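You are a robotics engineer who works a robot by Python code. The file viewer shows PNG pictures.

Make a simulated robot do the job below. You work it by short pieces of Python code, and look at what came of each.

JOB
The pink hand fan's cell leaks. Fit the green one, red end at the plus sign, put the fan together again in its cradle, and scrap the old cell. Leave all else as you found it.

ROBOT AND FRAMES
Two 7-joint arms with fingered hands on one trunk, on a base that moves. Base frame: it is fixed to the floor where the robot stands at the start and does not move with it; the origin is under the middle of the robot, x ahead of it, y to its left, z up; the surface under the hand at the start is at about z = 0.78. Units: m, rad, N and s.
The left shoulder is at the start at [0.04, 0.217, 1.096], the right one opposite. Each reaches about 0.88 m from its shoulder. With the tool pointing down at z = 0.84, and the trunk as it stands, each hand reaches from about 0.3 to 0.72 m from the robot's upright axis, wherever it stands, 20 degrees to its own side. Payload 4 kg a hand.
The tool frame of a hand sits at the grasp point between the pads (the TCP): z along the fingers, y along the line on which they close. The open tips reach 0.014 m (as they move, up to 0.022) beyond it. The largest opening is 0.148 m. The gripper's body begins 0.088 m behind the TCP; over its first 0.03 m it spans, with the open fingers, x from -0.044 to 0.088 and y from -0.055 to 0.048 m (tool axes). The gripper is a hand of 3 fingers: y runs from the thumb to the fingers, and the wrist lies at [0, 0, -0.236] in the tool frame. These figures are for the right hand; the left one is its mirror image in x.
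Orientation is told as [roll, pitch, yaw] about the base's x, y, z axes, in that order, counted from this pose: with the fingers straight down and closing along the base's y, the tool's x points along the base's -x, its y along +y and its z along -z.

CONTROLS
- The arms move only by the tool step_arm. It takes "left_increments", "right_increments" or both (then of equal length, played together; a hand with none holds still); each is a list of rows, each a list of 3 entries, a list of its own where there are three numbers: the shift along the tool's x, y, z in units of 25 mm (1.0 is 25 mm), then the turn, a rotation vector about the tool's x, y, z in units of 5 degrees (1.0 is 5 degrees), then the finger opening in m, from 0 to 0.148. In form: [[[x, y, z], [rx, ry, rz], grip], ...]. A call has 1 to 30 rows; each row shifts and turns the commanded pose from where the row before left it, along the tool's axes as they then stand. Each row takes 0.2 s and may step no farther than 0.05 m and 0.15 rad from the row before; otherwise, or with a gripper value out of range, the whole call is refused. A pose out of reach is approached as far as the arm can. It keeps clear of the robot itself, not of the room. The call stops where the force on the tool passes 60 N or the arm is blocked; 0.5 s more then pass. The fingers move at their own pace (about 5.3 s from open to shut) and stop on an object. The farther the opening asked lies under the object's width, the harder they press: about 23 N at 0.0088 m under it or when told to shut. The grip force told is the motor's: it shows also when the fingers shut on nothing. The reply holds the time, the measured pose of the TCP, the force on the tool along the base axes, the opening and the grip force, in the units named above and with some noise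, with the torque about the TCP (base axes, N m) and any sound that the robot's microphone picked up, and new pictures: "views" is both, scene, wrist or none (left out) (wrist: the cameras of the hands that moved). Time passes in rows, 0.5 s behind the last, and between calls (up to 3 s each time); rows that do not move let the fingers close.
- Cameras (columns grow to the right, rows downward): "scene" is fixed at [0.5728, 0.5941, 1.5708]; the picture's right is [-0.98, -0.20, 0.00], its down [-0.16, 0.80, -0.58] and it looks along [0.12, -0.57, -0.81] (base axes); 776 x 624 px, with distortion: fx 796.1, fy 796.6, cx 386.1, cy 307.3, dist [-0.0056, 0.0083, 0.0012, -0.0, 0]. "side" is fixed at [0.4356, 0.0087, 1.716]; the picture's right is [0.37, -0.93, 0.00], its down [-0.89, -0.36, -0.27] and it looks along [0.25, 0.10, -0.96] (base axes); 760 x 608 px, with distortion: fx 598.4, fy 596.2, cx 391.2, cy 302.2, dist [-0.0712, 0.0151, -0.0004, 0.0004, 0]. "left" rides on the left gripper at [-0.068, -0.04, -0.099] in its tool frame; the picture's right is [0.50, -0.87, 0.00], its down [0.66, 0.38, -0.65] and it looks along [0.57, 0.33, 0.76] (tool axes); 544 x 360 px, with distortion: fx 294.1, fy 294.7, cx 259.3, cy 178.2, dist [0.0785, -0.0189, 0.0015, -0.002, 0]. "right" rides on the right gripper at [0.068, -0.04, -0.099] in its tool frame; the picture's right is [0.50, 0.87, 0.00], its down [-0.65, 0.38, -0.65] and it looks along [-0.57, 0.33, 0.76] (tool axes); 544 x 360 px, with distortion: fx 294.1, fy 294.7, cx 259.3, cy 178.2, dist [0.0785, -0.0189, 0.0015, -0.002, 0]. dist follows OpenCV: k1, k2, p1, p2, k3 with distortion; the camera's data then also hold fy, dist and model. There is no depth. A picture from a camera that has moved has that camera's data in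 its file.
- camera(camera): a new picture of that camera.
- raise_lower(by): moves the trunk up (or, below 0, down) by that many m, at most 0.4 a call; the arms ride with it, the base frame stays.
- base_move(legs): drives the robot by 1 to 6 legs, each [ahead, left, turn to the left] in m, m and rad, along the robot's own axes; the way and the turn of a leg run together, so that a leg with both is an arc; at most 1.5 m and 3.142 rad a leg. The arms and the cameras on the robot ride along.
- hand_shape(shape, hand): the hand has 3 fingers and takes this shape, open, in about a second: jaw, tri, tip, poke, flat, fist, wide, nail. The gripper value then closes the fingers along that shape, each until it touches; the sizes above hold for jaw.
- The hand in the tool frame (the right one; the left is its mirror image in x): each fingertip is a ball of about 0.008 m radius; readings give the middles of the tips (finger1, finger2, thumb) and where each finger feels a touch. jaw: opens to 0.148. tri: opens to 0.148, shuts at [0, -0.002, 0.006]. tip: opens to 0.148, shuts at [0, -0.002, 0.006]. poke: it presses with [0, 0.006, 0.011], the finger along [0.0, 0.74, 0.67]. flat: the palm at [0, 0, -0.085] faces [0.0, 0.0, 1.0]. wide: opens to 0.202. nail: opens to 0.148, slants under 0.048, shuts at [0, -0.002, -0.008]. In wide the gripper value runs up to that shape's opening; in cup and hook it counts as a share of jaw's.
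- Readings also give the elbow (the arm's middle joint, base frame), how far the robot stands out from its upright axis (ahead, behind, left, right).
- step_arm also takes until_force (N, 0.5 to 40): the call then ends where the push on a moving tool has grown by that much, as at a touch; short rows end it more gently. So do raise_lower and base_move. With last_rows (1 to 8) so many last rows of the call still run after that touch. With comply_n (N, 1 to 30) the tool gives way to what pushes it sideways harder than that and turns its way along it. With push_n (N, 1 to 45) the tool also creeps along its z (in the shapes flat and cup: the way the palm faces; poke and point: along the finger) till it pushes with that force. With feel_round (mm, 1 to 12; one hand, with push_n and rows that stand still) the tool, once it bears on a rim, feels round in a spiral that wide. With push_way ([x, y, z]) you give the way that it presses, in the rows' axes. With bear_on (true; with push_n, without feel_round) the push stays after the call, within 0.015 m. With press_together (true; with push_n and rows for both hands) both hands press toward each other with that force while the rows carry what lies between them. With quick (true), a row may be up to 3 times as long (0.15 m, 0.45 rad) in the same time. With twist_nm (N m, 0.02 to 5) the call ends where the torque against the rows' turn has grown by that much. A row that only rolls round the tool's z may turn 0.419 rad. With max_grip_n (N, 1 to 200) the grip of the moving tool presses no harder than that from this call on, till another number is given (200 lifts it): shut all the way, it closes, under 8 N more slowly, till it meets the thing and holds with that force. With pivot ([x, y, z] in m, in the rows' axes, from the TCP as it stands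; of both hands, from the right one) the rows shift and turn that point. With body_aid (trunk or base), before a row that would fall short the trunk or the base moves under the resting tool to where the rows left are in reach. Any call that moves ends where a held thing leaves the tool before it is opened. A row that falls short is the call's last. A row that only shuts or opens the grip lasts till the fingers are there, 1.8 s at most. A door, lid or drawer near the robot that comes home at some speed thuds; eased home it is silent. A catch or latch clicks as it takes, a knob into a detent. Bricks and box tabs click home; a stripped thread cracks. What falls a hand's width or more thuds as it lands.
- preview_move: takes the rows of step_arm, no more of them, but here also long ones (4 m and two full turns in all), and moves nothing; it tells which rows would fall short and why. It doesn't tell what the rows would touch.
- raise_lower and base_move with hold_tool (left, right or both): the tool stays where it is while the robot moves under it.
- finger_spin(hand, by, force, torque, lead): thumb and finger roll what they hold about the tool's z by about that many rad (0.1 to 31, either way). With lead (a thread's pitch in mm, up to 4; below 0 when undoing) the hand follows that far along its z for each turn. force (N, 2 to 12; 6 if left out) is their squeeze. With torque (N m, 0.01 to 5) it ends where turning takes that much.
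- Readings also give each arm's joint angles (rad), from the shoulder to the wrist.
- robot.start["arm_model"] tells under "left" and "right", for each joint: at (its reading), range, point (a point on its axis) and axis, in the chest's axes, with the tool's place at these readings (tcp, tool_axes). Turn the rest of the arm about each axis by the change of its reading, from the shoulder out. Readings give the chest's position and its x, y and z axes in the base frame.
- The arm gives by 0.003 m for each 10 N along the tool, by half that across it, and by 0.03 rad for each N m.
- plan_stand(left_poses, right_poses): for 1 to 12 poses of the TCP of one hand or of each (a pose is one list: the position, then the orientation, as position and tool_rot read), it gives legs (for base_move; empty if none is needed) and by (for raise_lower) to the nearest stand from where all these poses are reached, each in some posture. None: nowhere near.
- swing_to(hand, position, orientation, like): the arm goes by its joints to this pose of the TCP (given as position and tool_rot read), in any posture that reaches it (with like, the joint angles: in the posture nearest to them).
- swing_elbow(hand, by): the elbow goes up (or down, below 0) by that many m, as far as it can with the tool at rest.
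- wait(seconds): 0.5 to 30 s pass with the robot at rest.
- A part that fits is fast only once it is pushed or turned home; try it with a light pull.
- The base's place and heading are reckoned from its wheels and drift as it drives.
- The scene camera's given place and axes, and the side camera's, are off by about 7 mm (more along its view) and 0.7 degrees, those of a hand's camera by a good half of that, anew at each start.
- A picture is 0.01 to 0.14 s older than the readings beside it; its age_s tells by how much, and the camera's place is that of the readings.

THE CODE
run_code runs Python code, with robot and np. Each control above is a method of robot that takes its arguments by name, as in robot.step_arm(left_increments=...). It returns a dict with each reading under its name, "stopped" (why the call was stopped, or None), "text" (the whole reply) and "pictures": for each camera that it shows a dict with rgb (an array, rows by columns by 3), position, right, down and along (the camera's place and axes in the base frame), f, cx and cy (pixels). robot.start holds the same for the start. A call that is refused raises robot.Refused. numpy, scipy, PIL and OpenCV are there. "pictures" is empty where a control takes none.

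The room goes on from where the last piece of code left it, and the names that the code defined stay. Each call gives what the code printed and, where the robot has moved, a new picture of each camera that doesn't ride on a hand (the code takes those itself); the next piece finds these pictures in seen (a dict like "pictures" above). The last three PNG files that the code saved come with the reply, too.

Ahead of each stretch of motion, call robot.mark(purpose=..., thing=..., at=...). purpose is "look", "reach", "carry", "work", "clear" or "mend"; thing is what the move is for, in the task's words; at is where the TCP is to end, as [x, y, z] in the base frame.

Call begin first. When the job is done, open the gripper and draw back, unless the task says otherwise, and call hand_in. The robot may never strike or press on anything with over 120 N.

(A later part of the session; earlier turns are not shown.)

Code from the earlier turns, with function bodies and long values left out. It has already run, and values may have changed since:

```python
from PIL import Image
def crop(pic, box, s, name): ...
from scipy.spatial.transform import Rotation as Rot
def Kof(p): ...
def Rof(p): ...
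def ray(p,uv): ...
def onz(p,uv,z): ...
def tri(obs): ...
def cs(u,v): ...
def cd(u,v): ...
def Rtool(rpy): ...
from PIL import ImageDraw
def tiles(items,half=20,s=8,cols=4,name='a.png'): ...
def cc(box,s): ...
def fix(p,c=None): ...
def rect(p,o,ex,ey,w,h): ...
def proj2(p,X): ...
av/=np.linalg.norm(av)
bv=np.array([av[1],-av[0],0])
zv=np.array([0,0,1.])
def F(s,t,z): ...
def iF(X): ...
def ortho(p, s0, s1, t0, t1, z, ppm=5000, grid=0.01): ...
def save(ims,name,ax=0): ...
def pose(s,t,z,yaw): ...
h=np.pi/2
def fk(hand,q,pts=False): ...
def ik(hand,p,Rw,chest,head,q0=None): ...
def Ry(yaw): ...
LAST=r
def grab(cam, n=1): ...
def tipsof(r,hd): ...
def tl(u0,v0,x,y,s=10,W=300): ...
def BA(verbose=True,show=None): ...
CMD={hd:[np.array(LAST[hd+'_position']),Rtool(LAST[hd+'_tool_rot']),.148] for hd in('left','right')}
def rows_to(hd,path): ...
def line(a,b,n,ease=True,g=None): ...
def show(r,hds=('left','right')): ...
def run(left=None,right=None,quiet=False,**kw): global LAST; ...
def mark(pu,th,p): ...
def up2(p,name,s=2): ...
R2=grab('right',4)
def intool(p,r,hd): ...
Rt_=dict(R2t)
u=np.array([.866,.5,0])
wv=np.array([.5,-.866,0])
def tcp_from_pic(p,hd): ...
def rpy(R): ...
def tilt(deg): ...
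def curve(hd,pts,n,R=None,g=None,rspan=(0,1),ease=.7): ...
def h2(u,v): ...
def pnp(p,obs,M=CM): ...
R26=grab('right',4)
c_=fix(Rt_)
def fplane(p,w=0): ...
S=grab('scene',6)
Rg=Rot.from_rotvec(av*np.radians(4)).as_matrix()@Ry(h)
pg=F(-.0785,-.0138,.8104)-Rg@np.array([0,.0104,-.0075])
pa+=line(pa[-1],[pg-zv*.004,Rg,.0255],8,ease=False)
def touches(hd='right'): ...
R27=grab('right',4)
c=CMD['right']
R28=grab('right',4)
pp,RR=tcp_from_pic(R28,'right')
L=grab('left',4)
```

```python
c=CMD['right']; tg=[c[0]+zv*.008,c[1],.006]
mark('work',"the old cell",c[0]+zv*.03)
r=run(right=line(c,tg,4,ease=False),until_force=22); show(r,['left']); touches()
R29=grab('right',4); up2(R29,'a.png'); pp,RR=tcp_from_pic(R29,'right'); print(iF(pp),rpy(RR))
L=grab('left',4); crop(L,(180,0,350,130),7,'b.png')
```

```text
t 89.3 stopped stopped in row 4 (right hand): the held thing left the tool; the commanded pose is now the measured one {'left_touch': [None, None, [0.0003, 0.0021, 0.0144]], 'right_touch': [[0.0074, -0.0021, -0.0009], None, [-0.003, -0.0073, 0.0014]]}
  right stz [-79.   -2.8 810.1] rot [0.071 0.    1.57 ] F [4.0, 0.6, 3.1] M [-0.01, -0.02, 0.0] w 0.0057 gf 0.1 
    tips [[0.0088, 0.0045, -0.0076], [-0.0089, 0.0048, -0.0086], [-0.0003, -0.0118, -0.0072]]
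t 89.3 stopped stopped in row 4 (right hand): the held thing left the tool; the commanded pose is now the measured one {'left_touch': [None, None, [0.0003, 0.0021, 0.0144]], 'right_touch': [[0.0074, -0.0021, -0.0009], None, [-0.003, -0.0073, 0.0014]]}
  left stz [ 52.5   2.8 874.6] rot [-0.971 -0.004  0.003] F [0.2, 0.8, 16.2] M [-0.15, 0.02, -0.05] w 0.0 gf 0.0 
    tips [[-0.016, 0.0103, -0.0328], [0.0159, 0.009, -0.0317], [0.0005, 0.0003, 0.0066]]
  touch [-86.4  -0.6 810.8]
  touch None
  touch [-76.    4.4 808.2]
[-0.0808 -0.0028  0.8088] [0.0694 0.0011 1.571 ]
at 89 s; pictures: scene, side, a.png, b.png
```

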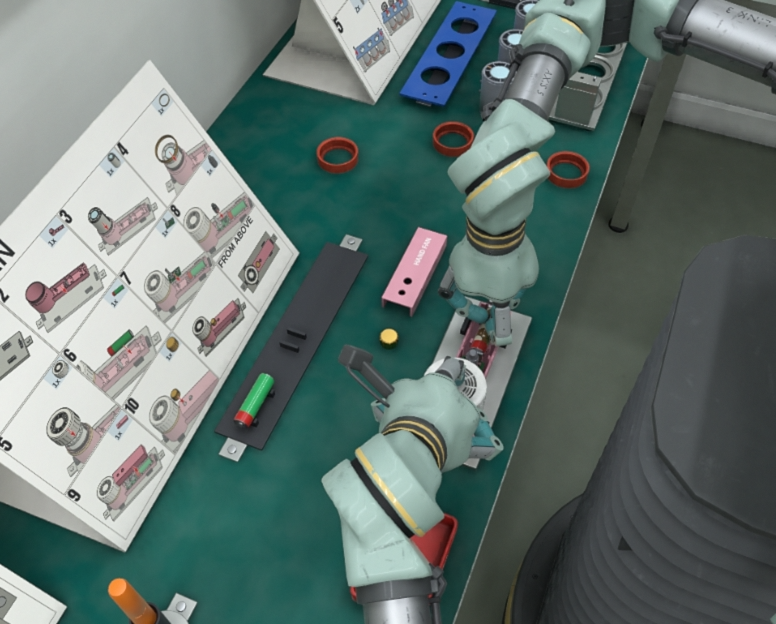

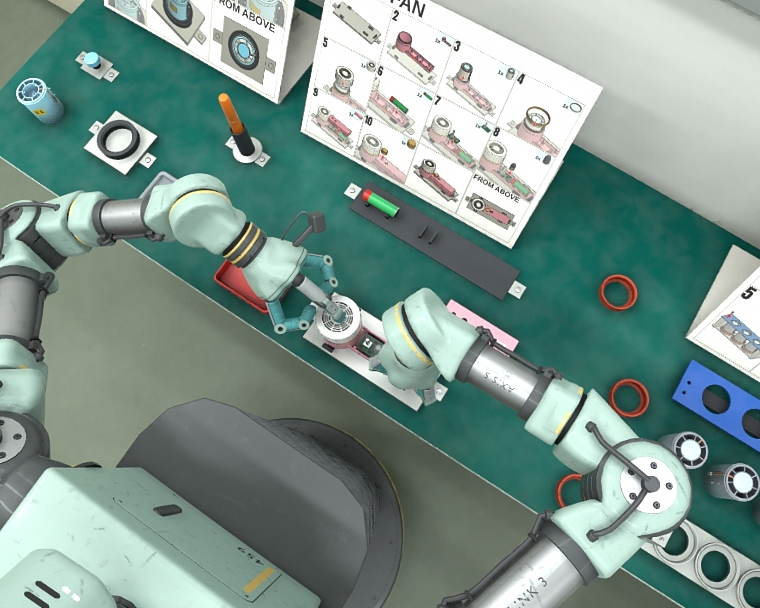

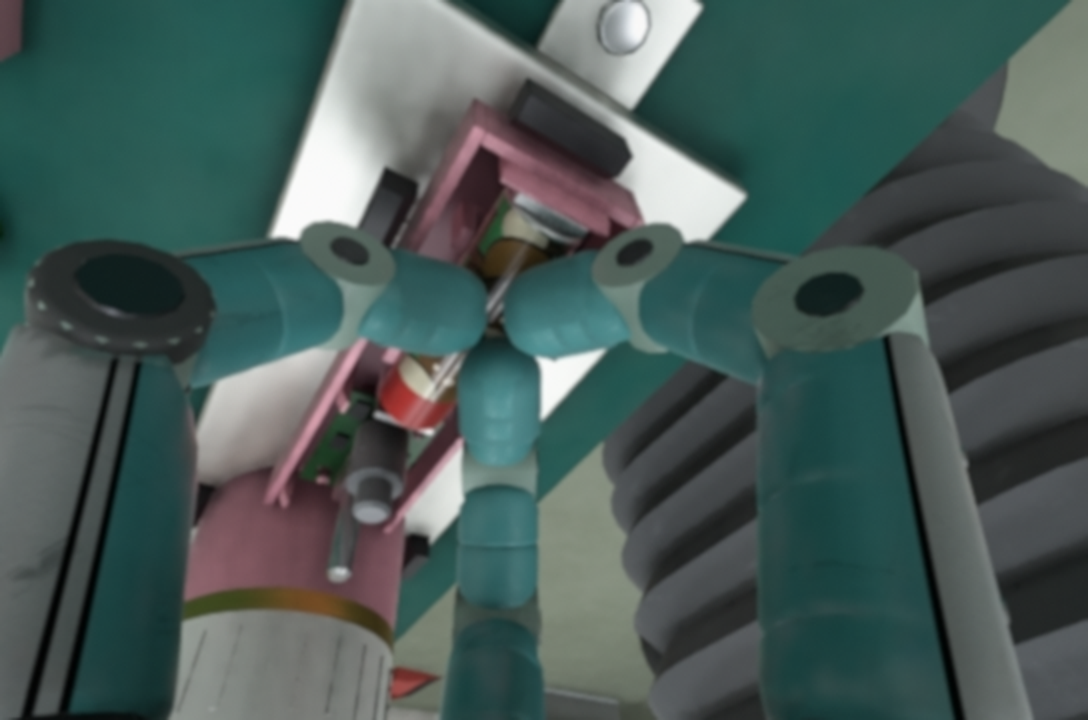

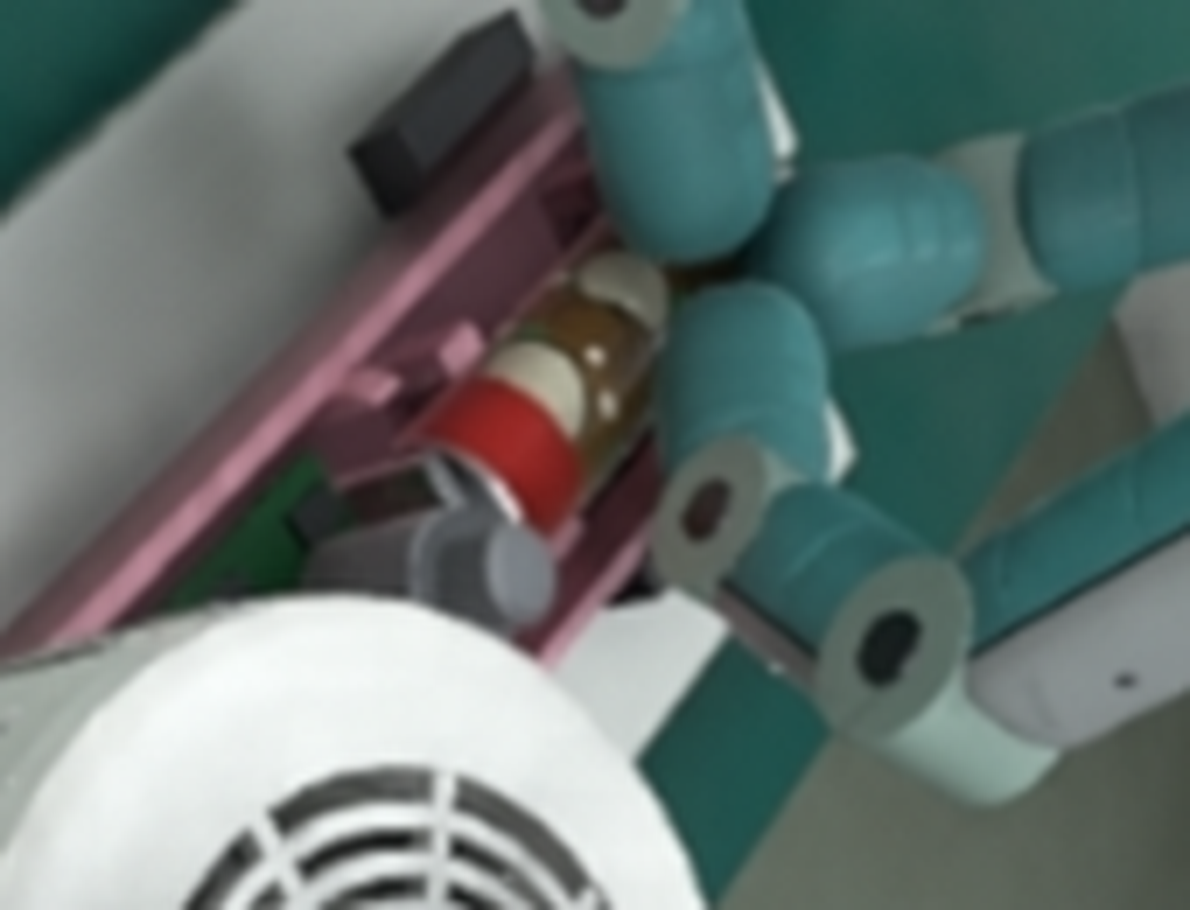

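```python
CMD['right'][0]=(pp+np.array(LAST['right_position']))/2; CMD['right'][1]=Rtool(LAST['right_tool_rot'])
mark('mend',"the old cell",F(-.0785,-.004,.801))
r=run(right=line(CMD['right'],[F(-.0785,-.0043,.8105),Ry(h),.027],3))
R30=grab('right',6); up2(R30,'a.png'); pp,RR=tcp_from_pic(R30,'right'); print(iF(pp),rpy(RR))
L=grab('left',4); crop(L,(180,0,350,130),7,'b.png')
save([ortho(fix(R26),-.125,.02,-.028,.032,.801,7000),ortho(fix(R30),-.125,.02,-.028,.032,.801,7000)],'c.png')
```

```text
t 90.9 stopped None {'left_touch': [None, None, [0.0006, 0.0014, 0.0144]]}
  right stz [-77.2  -6.4 808.1] rot [ 0.004 -0.003  1.571] F [1.1, 0.2, -0.2] M [0.01, 0.0, 0.0] w 0.0257 gf 0.1 
    tips [[0.0192, 0.0109, -0.008], [-0.018, 0.0114, -0.0076], [0.0004, -0.0215, -0.008]]
[-0.0781 -0.0059  0.809 ] [ 0.0026 -0.0048  1.572 ]
at 91 s; pictures: scene, side, a.png, b.png, c.png
```

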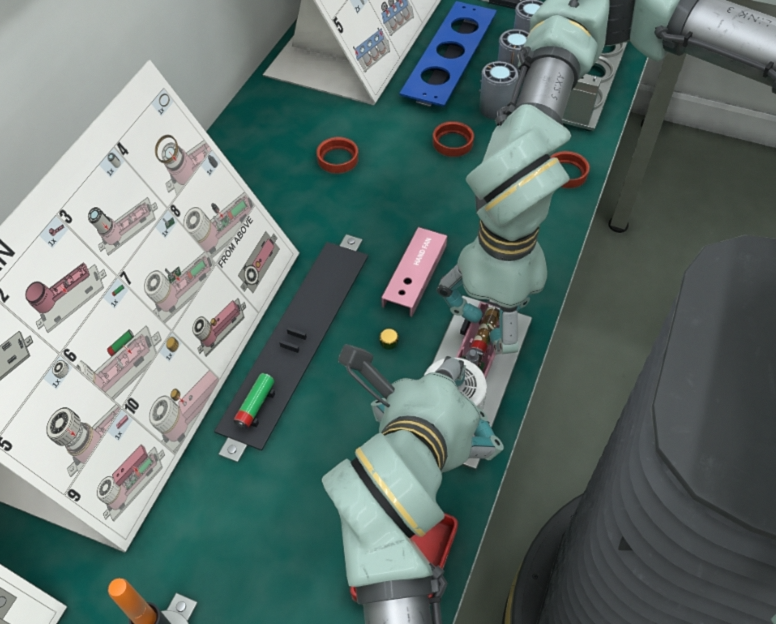

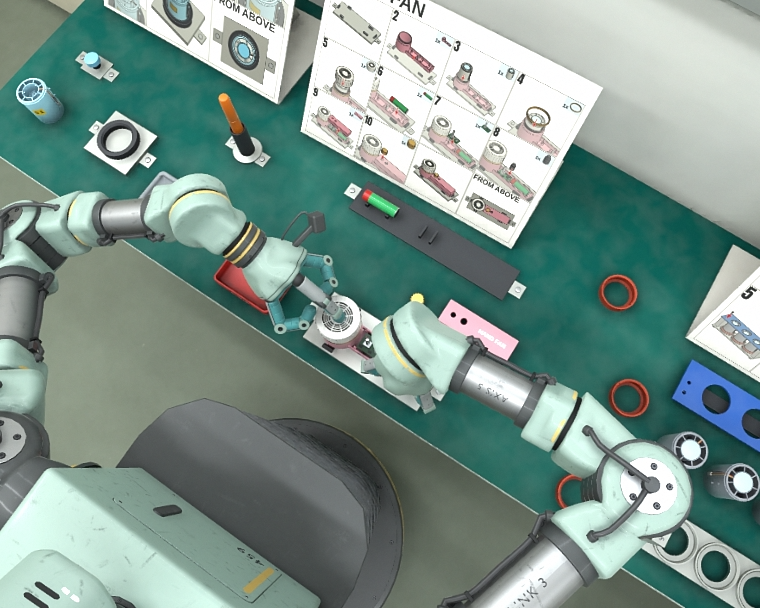

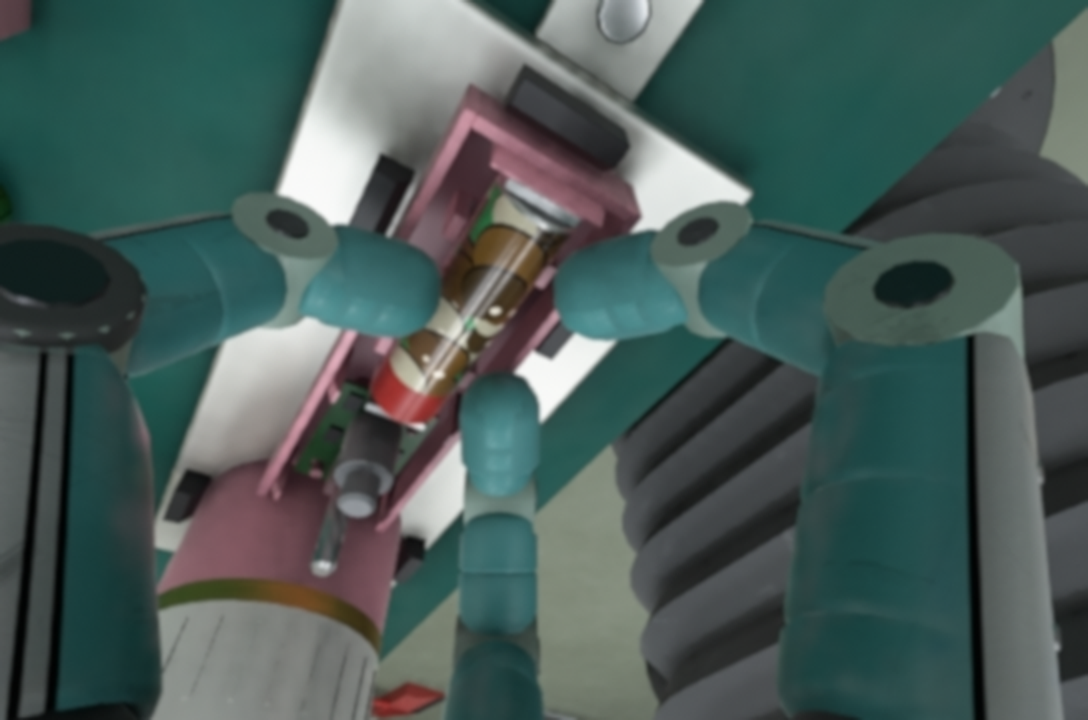

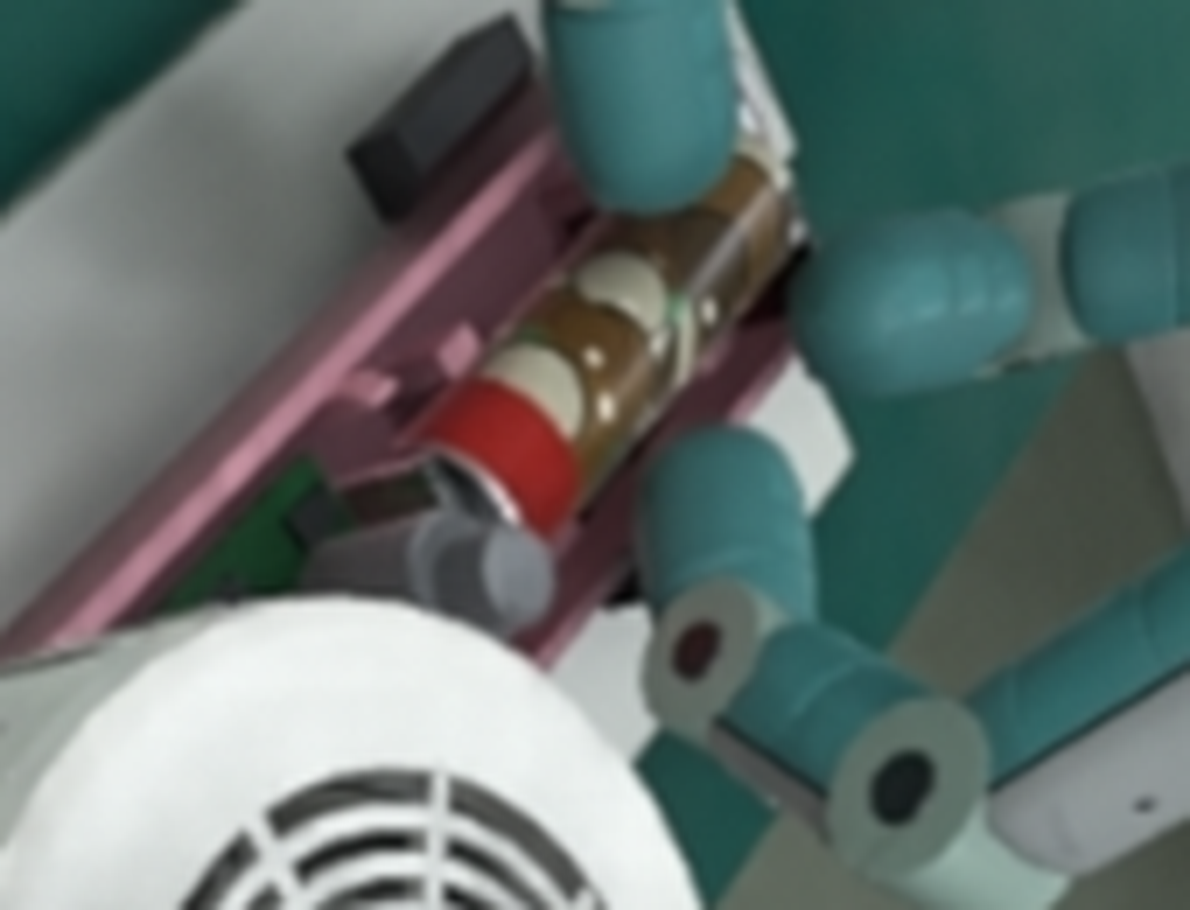

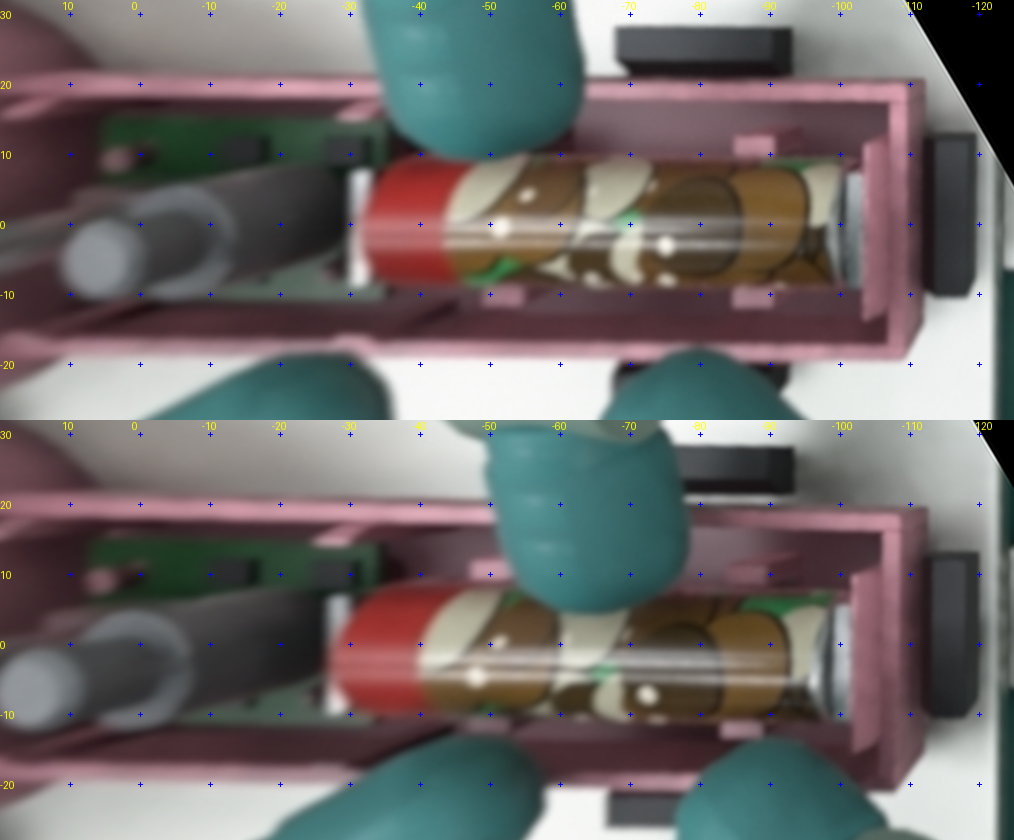

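```python
CMD['right'][0]=pp.copy()
p1=pp+bv*.0006-av*.0002; p1[2]=.803
r=run(right=line(CMD['right'],[p1,Ry(h),.0235],3,ease=False)+[[p1,Ry(h),.0235]]*3,push_n=7); touches(); print(iF(tipsof(LAST,'right')))
R31=grab('right',4); up2(R31,'a.png'); pp,RR=tcp_from_pic(R31,'right'); print(iF(pp),rpy(RR))
L=grab('left',4); crop(L,(180,0,350,130),7,'b.png')
```

```text
t 92.7 stopped None {'left_mean force': [-0.11, 0.93, 16.2], 'left_touch': [None, None, [0.0011, 0.0017, 0.0141]], 'right_mean force': [-2.16, -0.14, 7.88], 'right_touch': [[0.0127, 0.009, -0.0011], [-0.0144, 0.0091, -0.0006], [-0.0002, -0.0199, -0.0018]]}
  right stz [-77.5  -5.1 801. ] rot [0.002 0.006 1.571] F [-3.0, -0.4, 8.7] M [-0.02, 0.02, -0.01] w 0.0235 gf 0.1 
    tips [[0.016, 0.01, -0.009], [-0.0158, 0.0095, -0.009], [0.0004, -0.0198, -0.0091]]
  touch [-90.1 -14.1 802.2]
  touch [-63.1 -14.2 801.5]
  touch [-77.2  14.8 802.8]
[[-0.0934 -0.0151  0.8101]
 [-0.0616 -0.0146  0.8099]
 [-0.0778  0.0147  0.8101]]
[-0.0778 -0.0049  0.8015] [0.002  0.0035 1.5704]
at 93 s; pictures: scene, side, a.png, b.png
```

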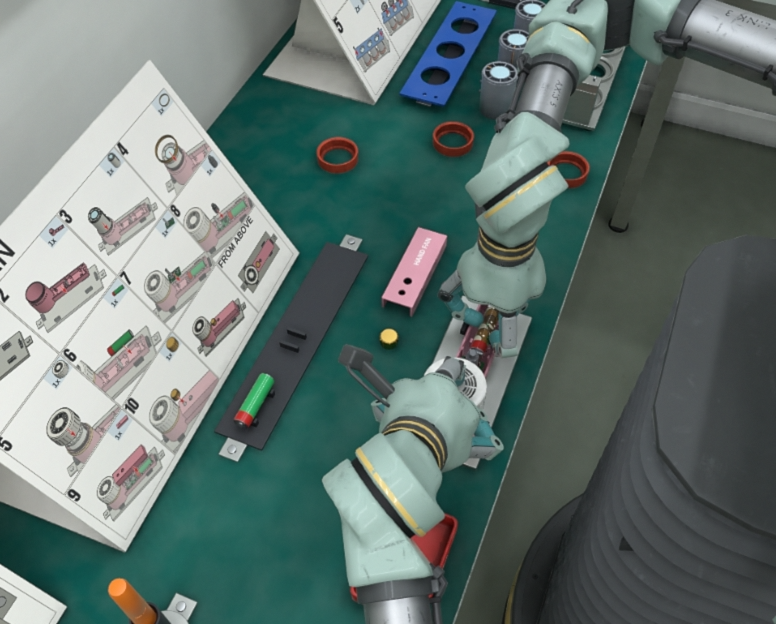

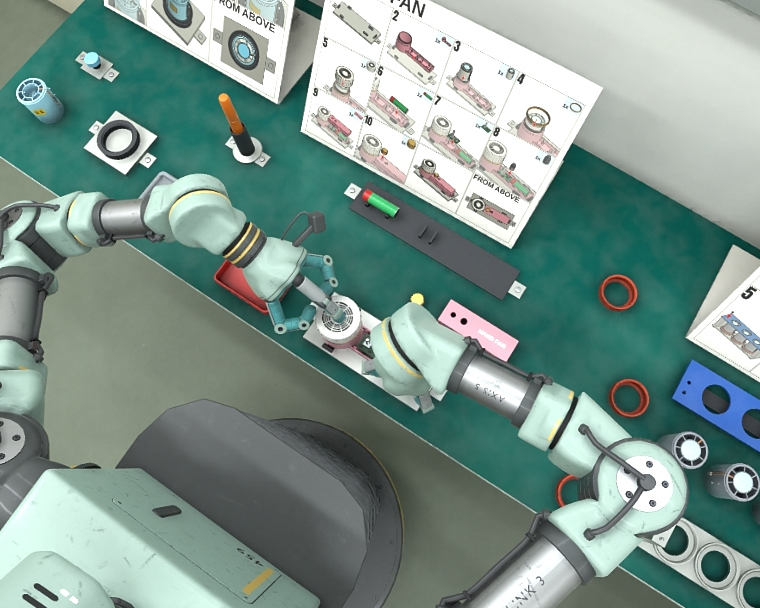

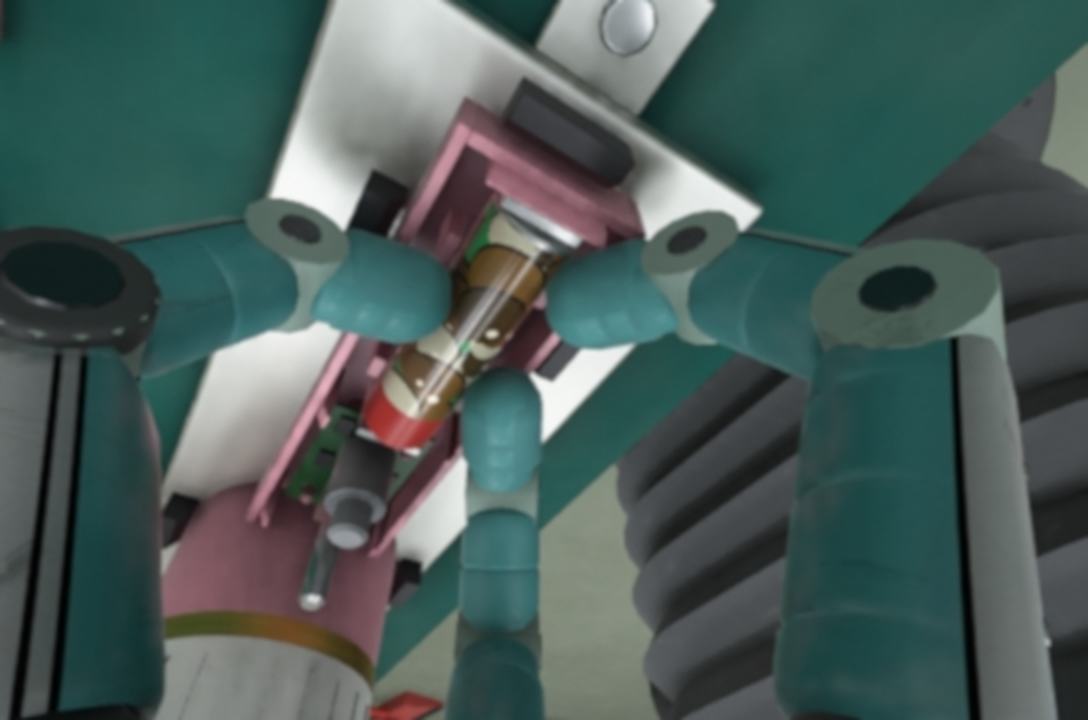

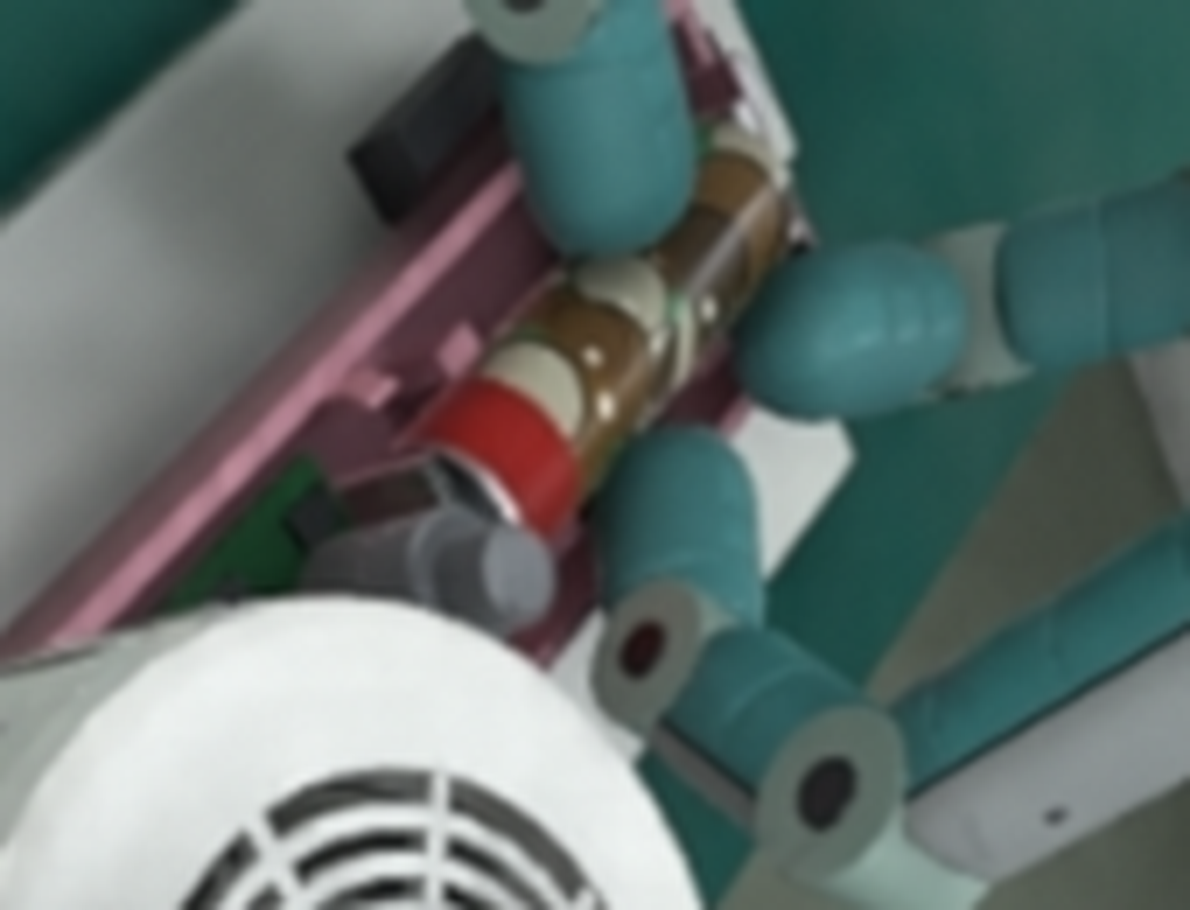

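```python
c=CMD['right']
r=run(right=[[c[0],c[1],.018]]*3,max_grip_n=6); touches(); print(iF(tipsof(LAST,'right')))
R32=grab('right',4); up2(R32,'a.png'); pp,RR=tcp_from_pic(R32,'right'); print(iF(pp),rpy(RR))
```

```text
t 93.8 stopped None {'left_mean force': [-0.38, 0.89, 16.52], 'left_touch': [None, None, [0.0006, 0.0014, 0.0133]], 'right_mean force': [-1.81, -0.41, 6.71], 'right_touch': [[0.0131, 0.0052, -0.0024], [-0.0115, 0.0054, -0.0022], [-0.0023, -0.0172, -0.0024]]}
  right stz [-76.8  -5.5 799.7] rot [0.    0.006 1.571] F [-2.1, 0.2, 5.3] M [-0.03, -0.06, -0.01] w 0.0231 gf 5.7 
    tips [[0.0142, 0.0113, -0.0091], [-0.0144, 0.01, -0.01], [-0.0002, -0.0185, -0.0093]]
  touch [-89.9 -10.7 802.2]
  touch [-65.3 -10.9 801.8]
  touch [-74.5  11.7 802.1]
[[-0.091  -0.0168  0.8089]
 [-0.0624 -0.0155  0.8096]
 [-0.0766  0.013   0.809 ]]
[-0.0787 -0.0059  0.8011] [0.0006 0.0036 1.5711]
at 94 s; pictures: scene, side, a.png
```

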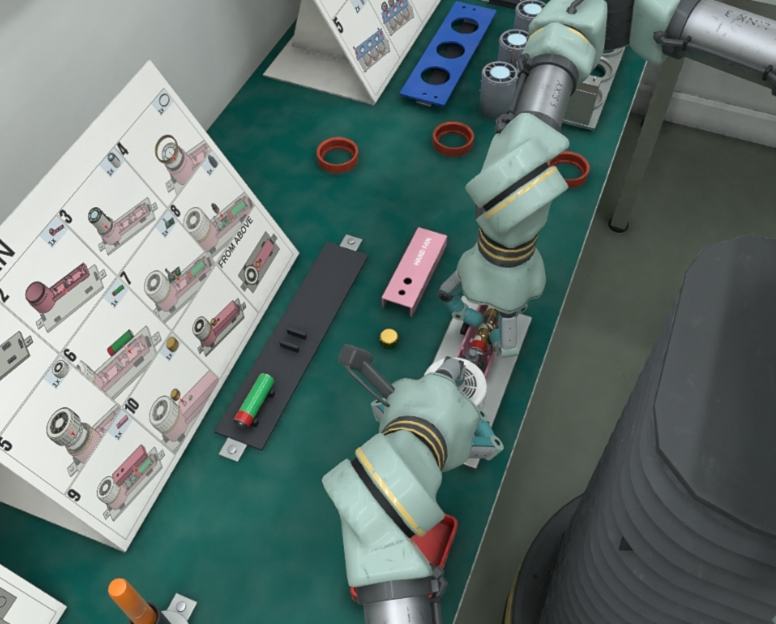

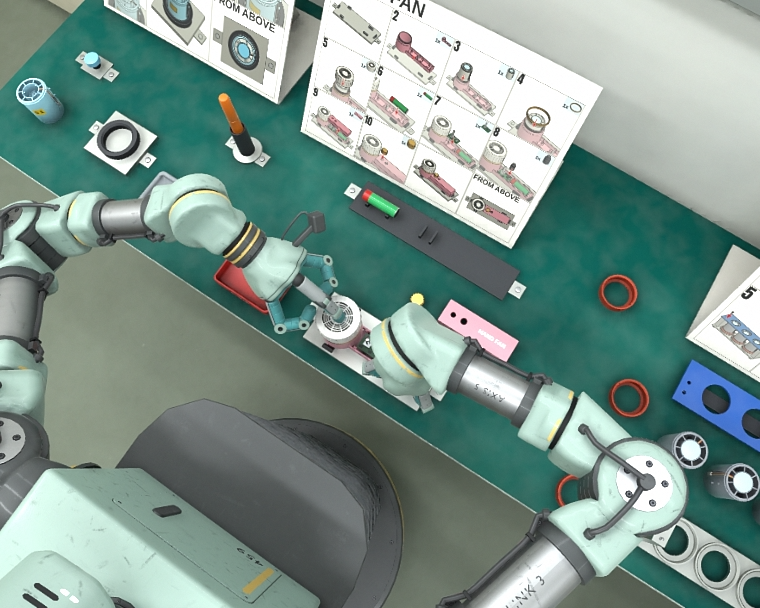

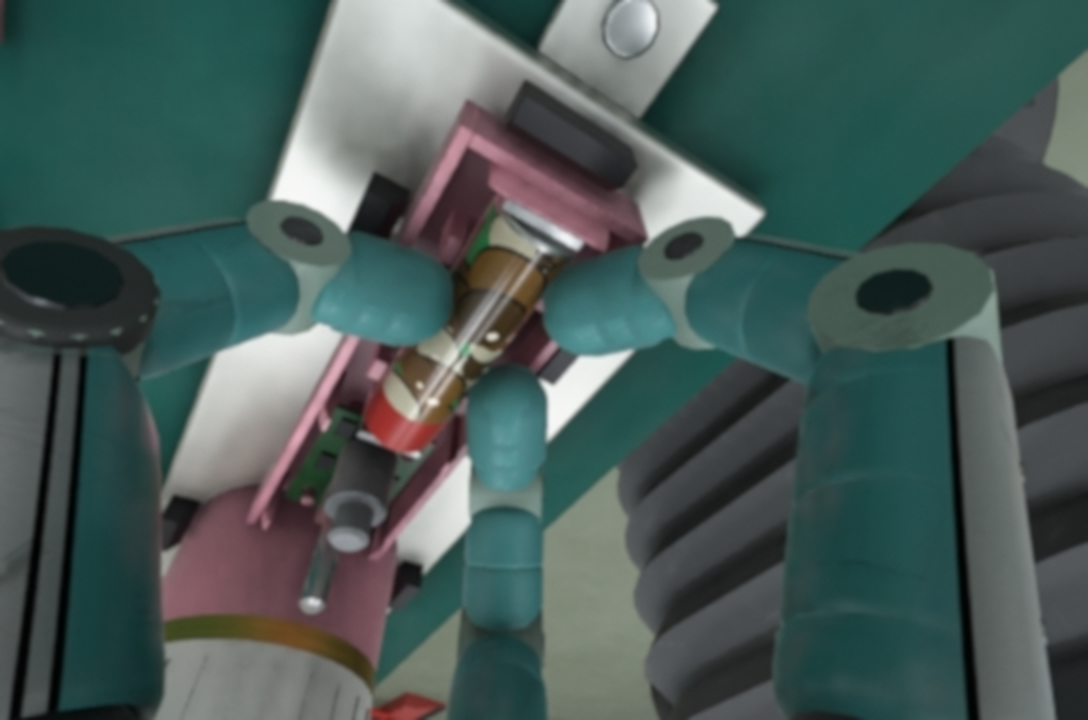

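```python
c=CMD['right']; tg=[c[0]+zv*.007,c[1],.018]
mark('work',"the old cell",c[0]+zv*.03)
r=run(right=line(c,tg,5,ease=False),until_force=22); show(r,['left']); touches()
R33=grab('right',4); up2(R33,'a.png'); pp,RR=tcp_from_pic(R33,'right'); print(iF(pp),rpy(RR))
L=grab('left',4); crop(L,(180,0,350,130),7,'b.png')
```

```text
t 95.4 stopped None {'left_touch': [None, None, [0.0011, 0.0022, 0.014]], 'right_touch': [[0.0076, -0.0009, -0.0043], None, [-0.003, -0.0096, -0.0022]]}
  right stz [-77.1  -3.  805.1] rot [0.    0.006 1.571] F [2.9, -0.4, 1.5] M [-0.01, 0.0, -0.03] w 0.018 gf 4.2 
    tips [[0.0114, 0.0064, -0.0109], [-0.0107, 0.0061, -0.0119], [0.0, -0.016, -0.0095]]
t 95.4 stopped None {'left_touch': [None, None, [0.0011, 0.0022, 0.014]], 'right_touch': [[0.0076, -0.0009, -0.0043], None, [-0.003, -0.0096, -0.0022]]}
  left stz [ 52.1   2.9 874.8] rot [-0.971 -0.004  0.003] F [-1.4, 0.6, 16.4] M [-0.18, 0.05, -0.01] w 0.0 gf 0.0 
    tips [[-0.016, 0.0103, -0.0328], [0.0159, 0.009, -0.0317], [0.0005, 0.0003, 0.0066]]
  touch [-84.6  -2.1 809.4]
  touch None
  touch [-74.    6.6 807.3]
[-0.078  -0.0049  0.8056] [-0.0016  0.0035  1.5699]
at 95 s; pictures: scene, side, a.png, b.png
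```

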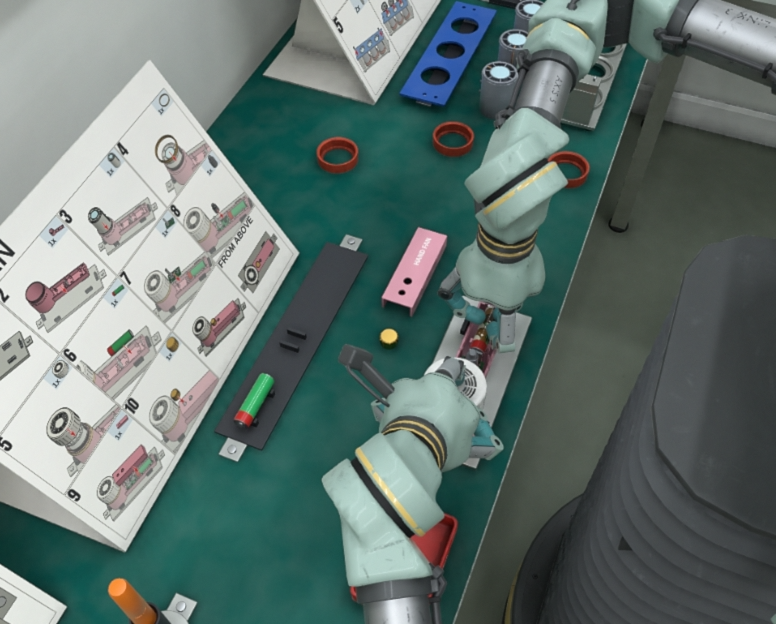

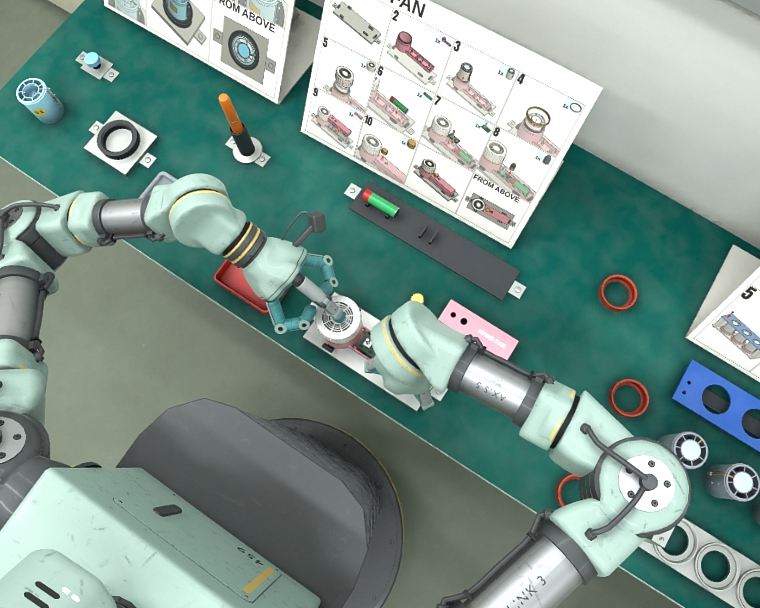

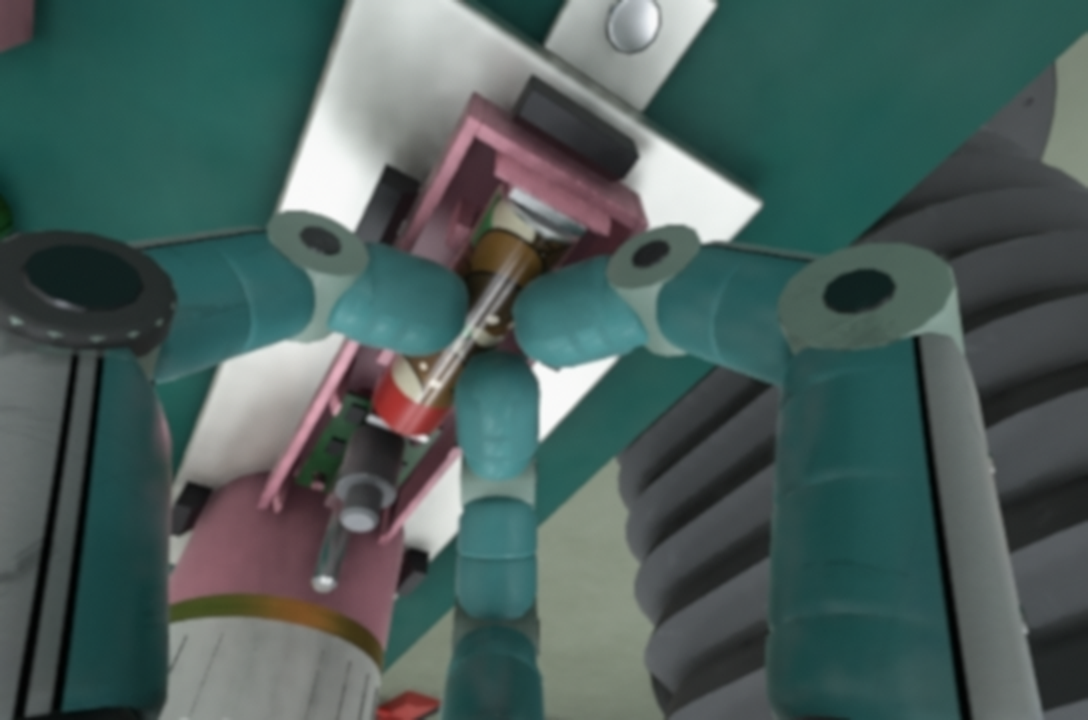

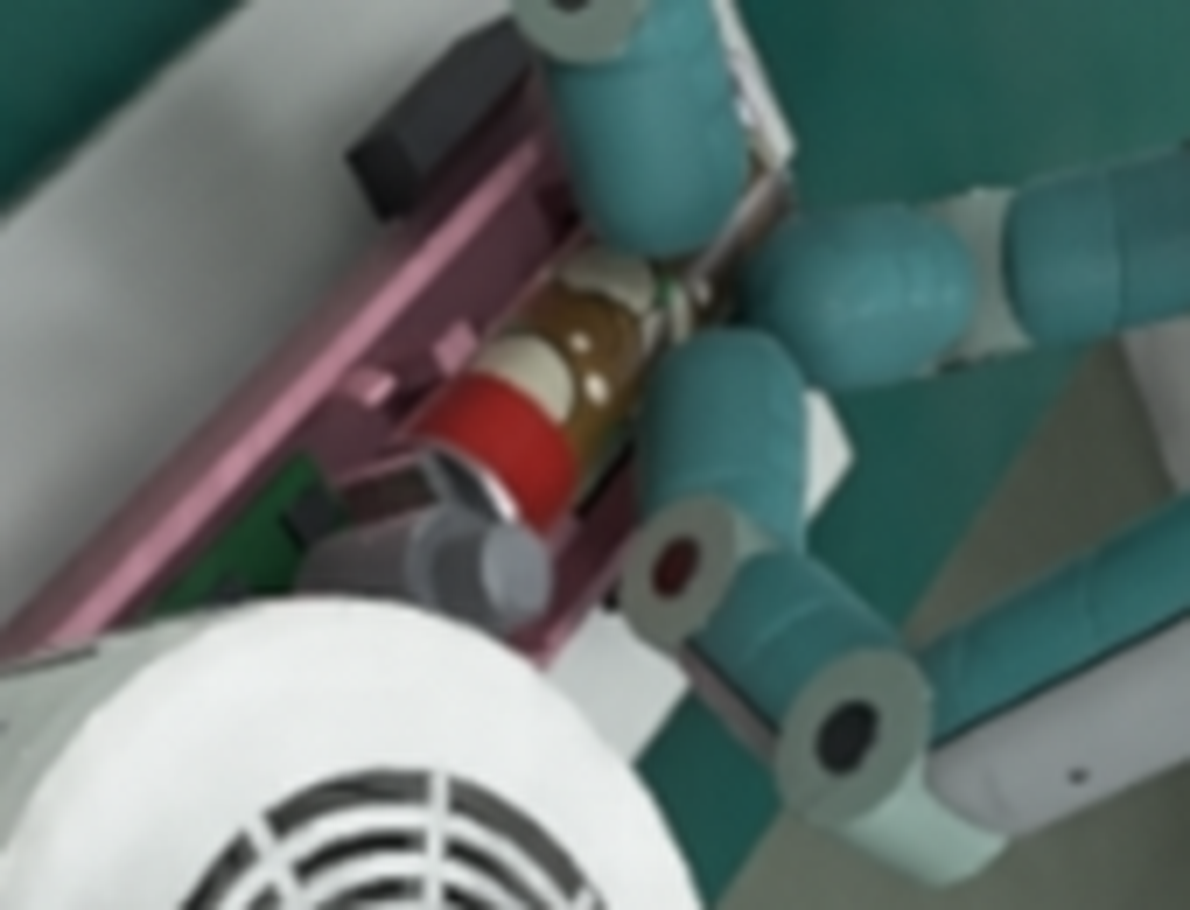

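```python
CMD['right'][0]=(pp+np.array(LAST['right_position']))/2
RA=Rot.from_rotvec(bv*np.radians(28)).as_matrix()@Ry(np.radians(60))
def digits(r_,z_=.006): return np.array([[.866*r_,.5*r_,z_],[-.866*r_,.5*r_,z_],[0,-r_,z_]])
dg=digits(.0165); mid=(dg[0]+dg[2])/2
pA=F(-.067,.001,.8085)-RA@mid
print(iF(pA), iF(pA+dg@RA.T))
mark('mend',"the old cell",pA)
r=run(right=line(CMD['right'],[F(-.074,-.003,.832),Ry(h),.03],4))
r=robot.hand_shape(shape='jaw',hand='right'); LAST=r
pa=curve('right',[iF(pA+zv*.032),iF(pA+zv*.016)],24,R=RA,g=.017,rspan=(.2,1))
print(robot.preview_move(right_increments=rows_to('right',pa))['text'])
r=run(right=pa,max_grip_n=12); print(iF(tipsof(LAST,'right')))
R34=grab('right',6); up2(R34,'a.png'); pp,RR=tcp_from_pic(R34,'right'); print(iF(pp),rpy(RR))
L=grab('left',4); crop(L,(180,0,350,130),7,'b.png')
save([ortho(fix(R34),-.125,.02,-.028,.032,.8015,7000)],'c.png')
```

```text
[-0.0625  0.001   0.8177] [[-0.067  -0.0133  0.8085]
 [-0.0451  0.001   0.8201]
 [-0.067   0.0153  0.8085]]
t 96.8 stopped None {'left_touch': [None, None, [0.0012, 0.0022, 0.0131]]}
  right stz [-74.7  -5.2 831.2] rot [0.002 0.006 1.571] F [-0.6, 0.5, -0.6] M [-0.01, 0.0, 0.03] w 0.0288 gf 0.1 
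    tips [[0.0201, 0.0108, -0.0078], [-0.0186, 0.0122, -0.008], [-0.0001, -0.0229, -0.0083]]
every row is in reach
right fingertips at the last pose, as now bent (base frame): [[0.503, 0.033, 0.809], [0.592, 0.125, 0.866], [0.64, 0.007, 0.809]]
t 103.3 stopped None {'left_touch': [None, None, [0.0008, 0.0018, 0.014]]}
  right stz [-63.7  -0.6 833.9] rot [ 0.26  -0.418  0.995] F [0.4, -0.4, 0.2] M [0.02, -0.03, -0.02] w 0.0162 gf 0.0 
    tips [[0.0139, 0.008, 0.0062], [-0.0133, 0.008, 0.0059], [-0.0005, -0.0158, 0.0058]]
[[-0.0679 -0.0145  0.8247]
 [-0.0472 -0.001   0.836 ]
 [-0.0675  0.0133  0.8253]]
[-0.0651 -0.0002  0.8333] [ 0.2612 -0.4158  0.9967]
at 103 s; pictures: scene, side, a.png, b.png, c.png
```

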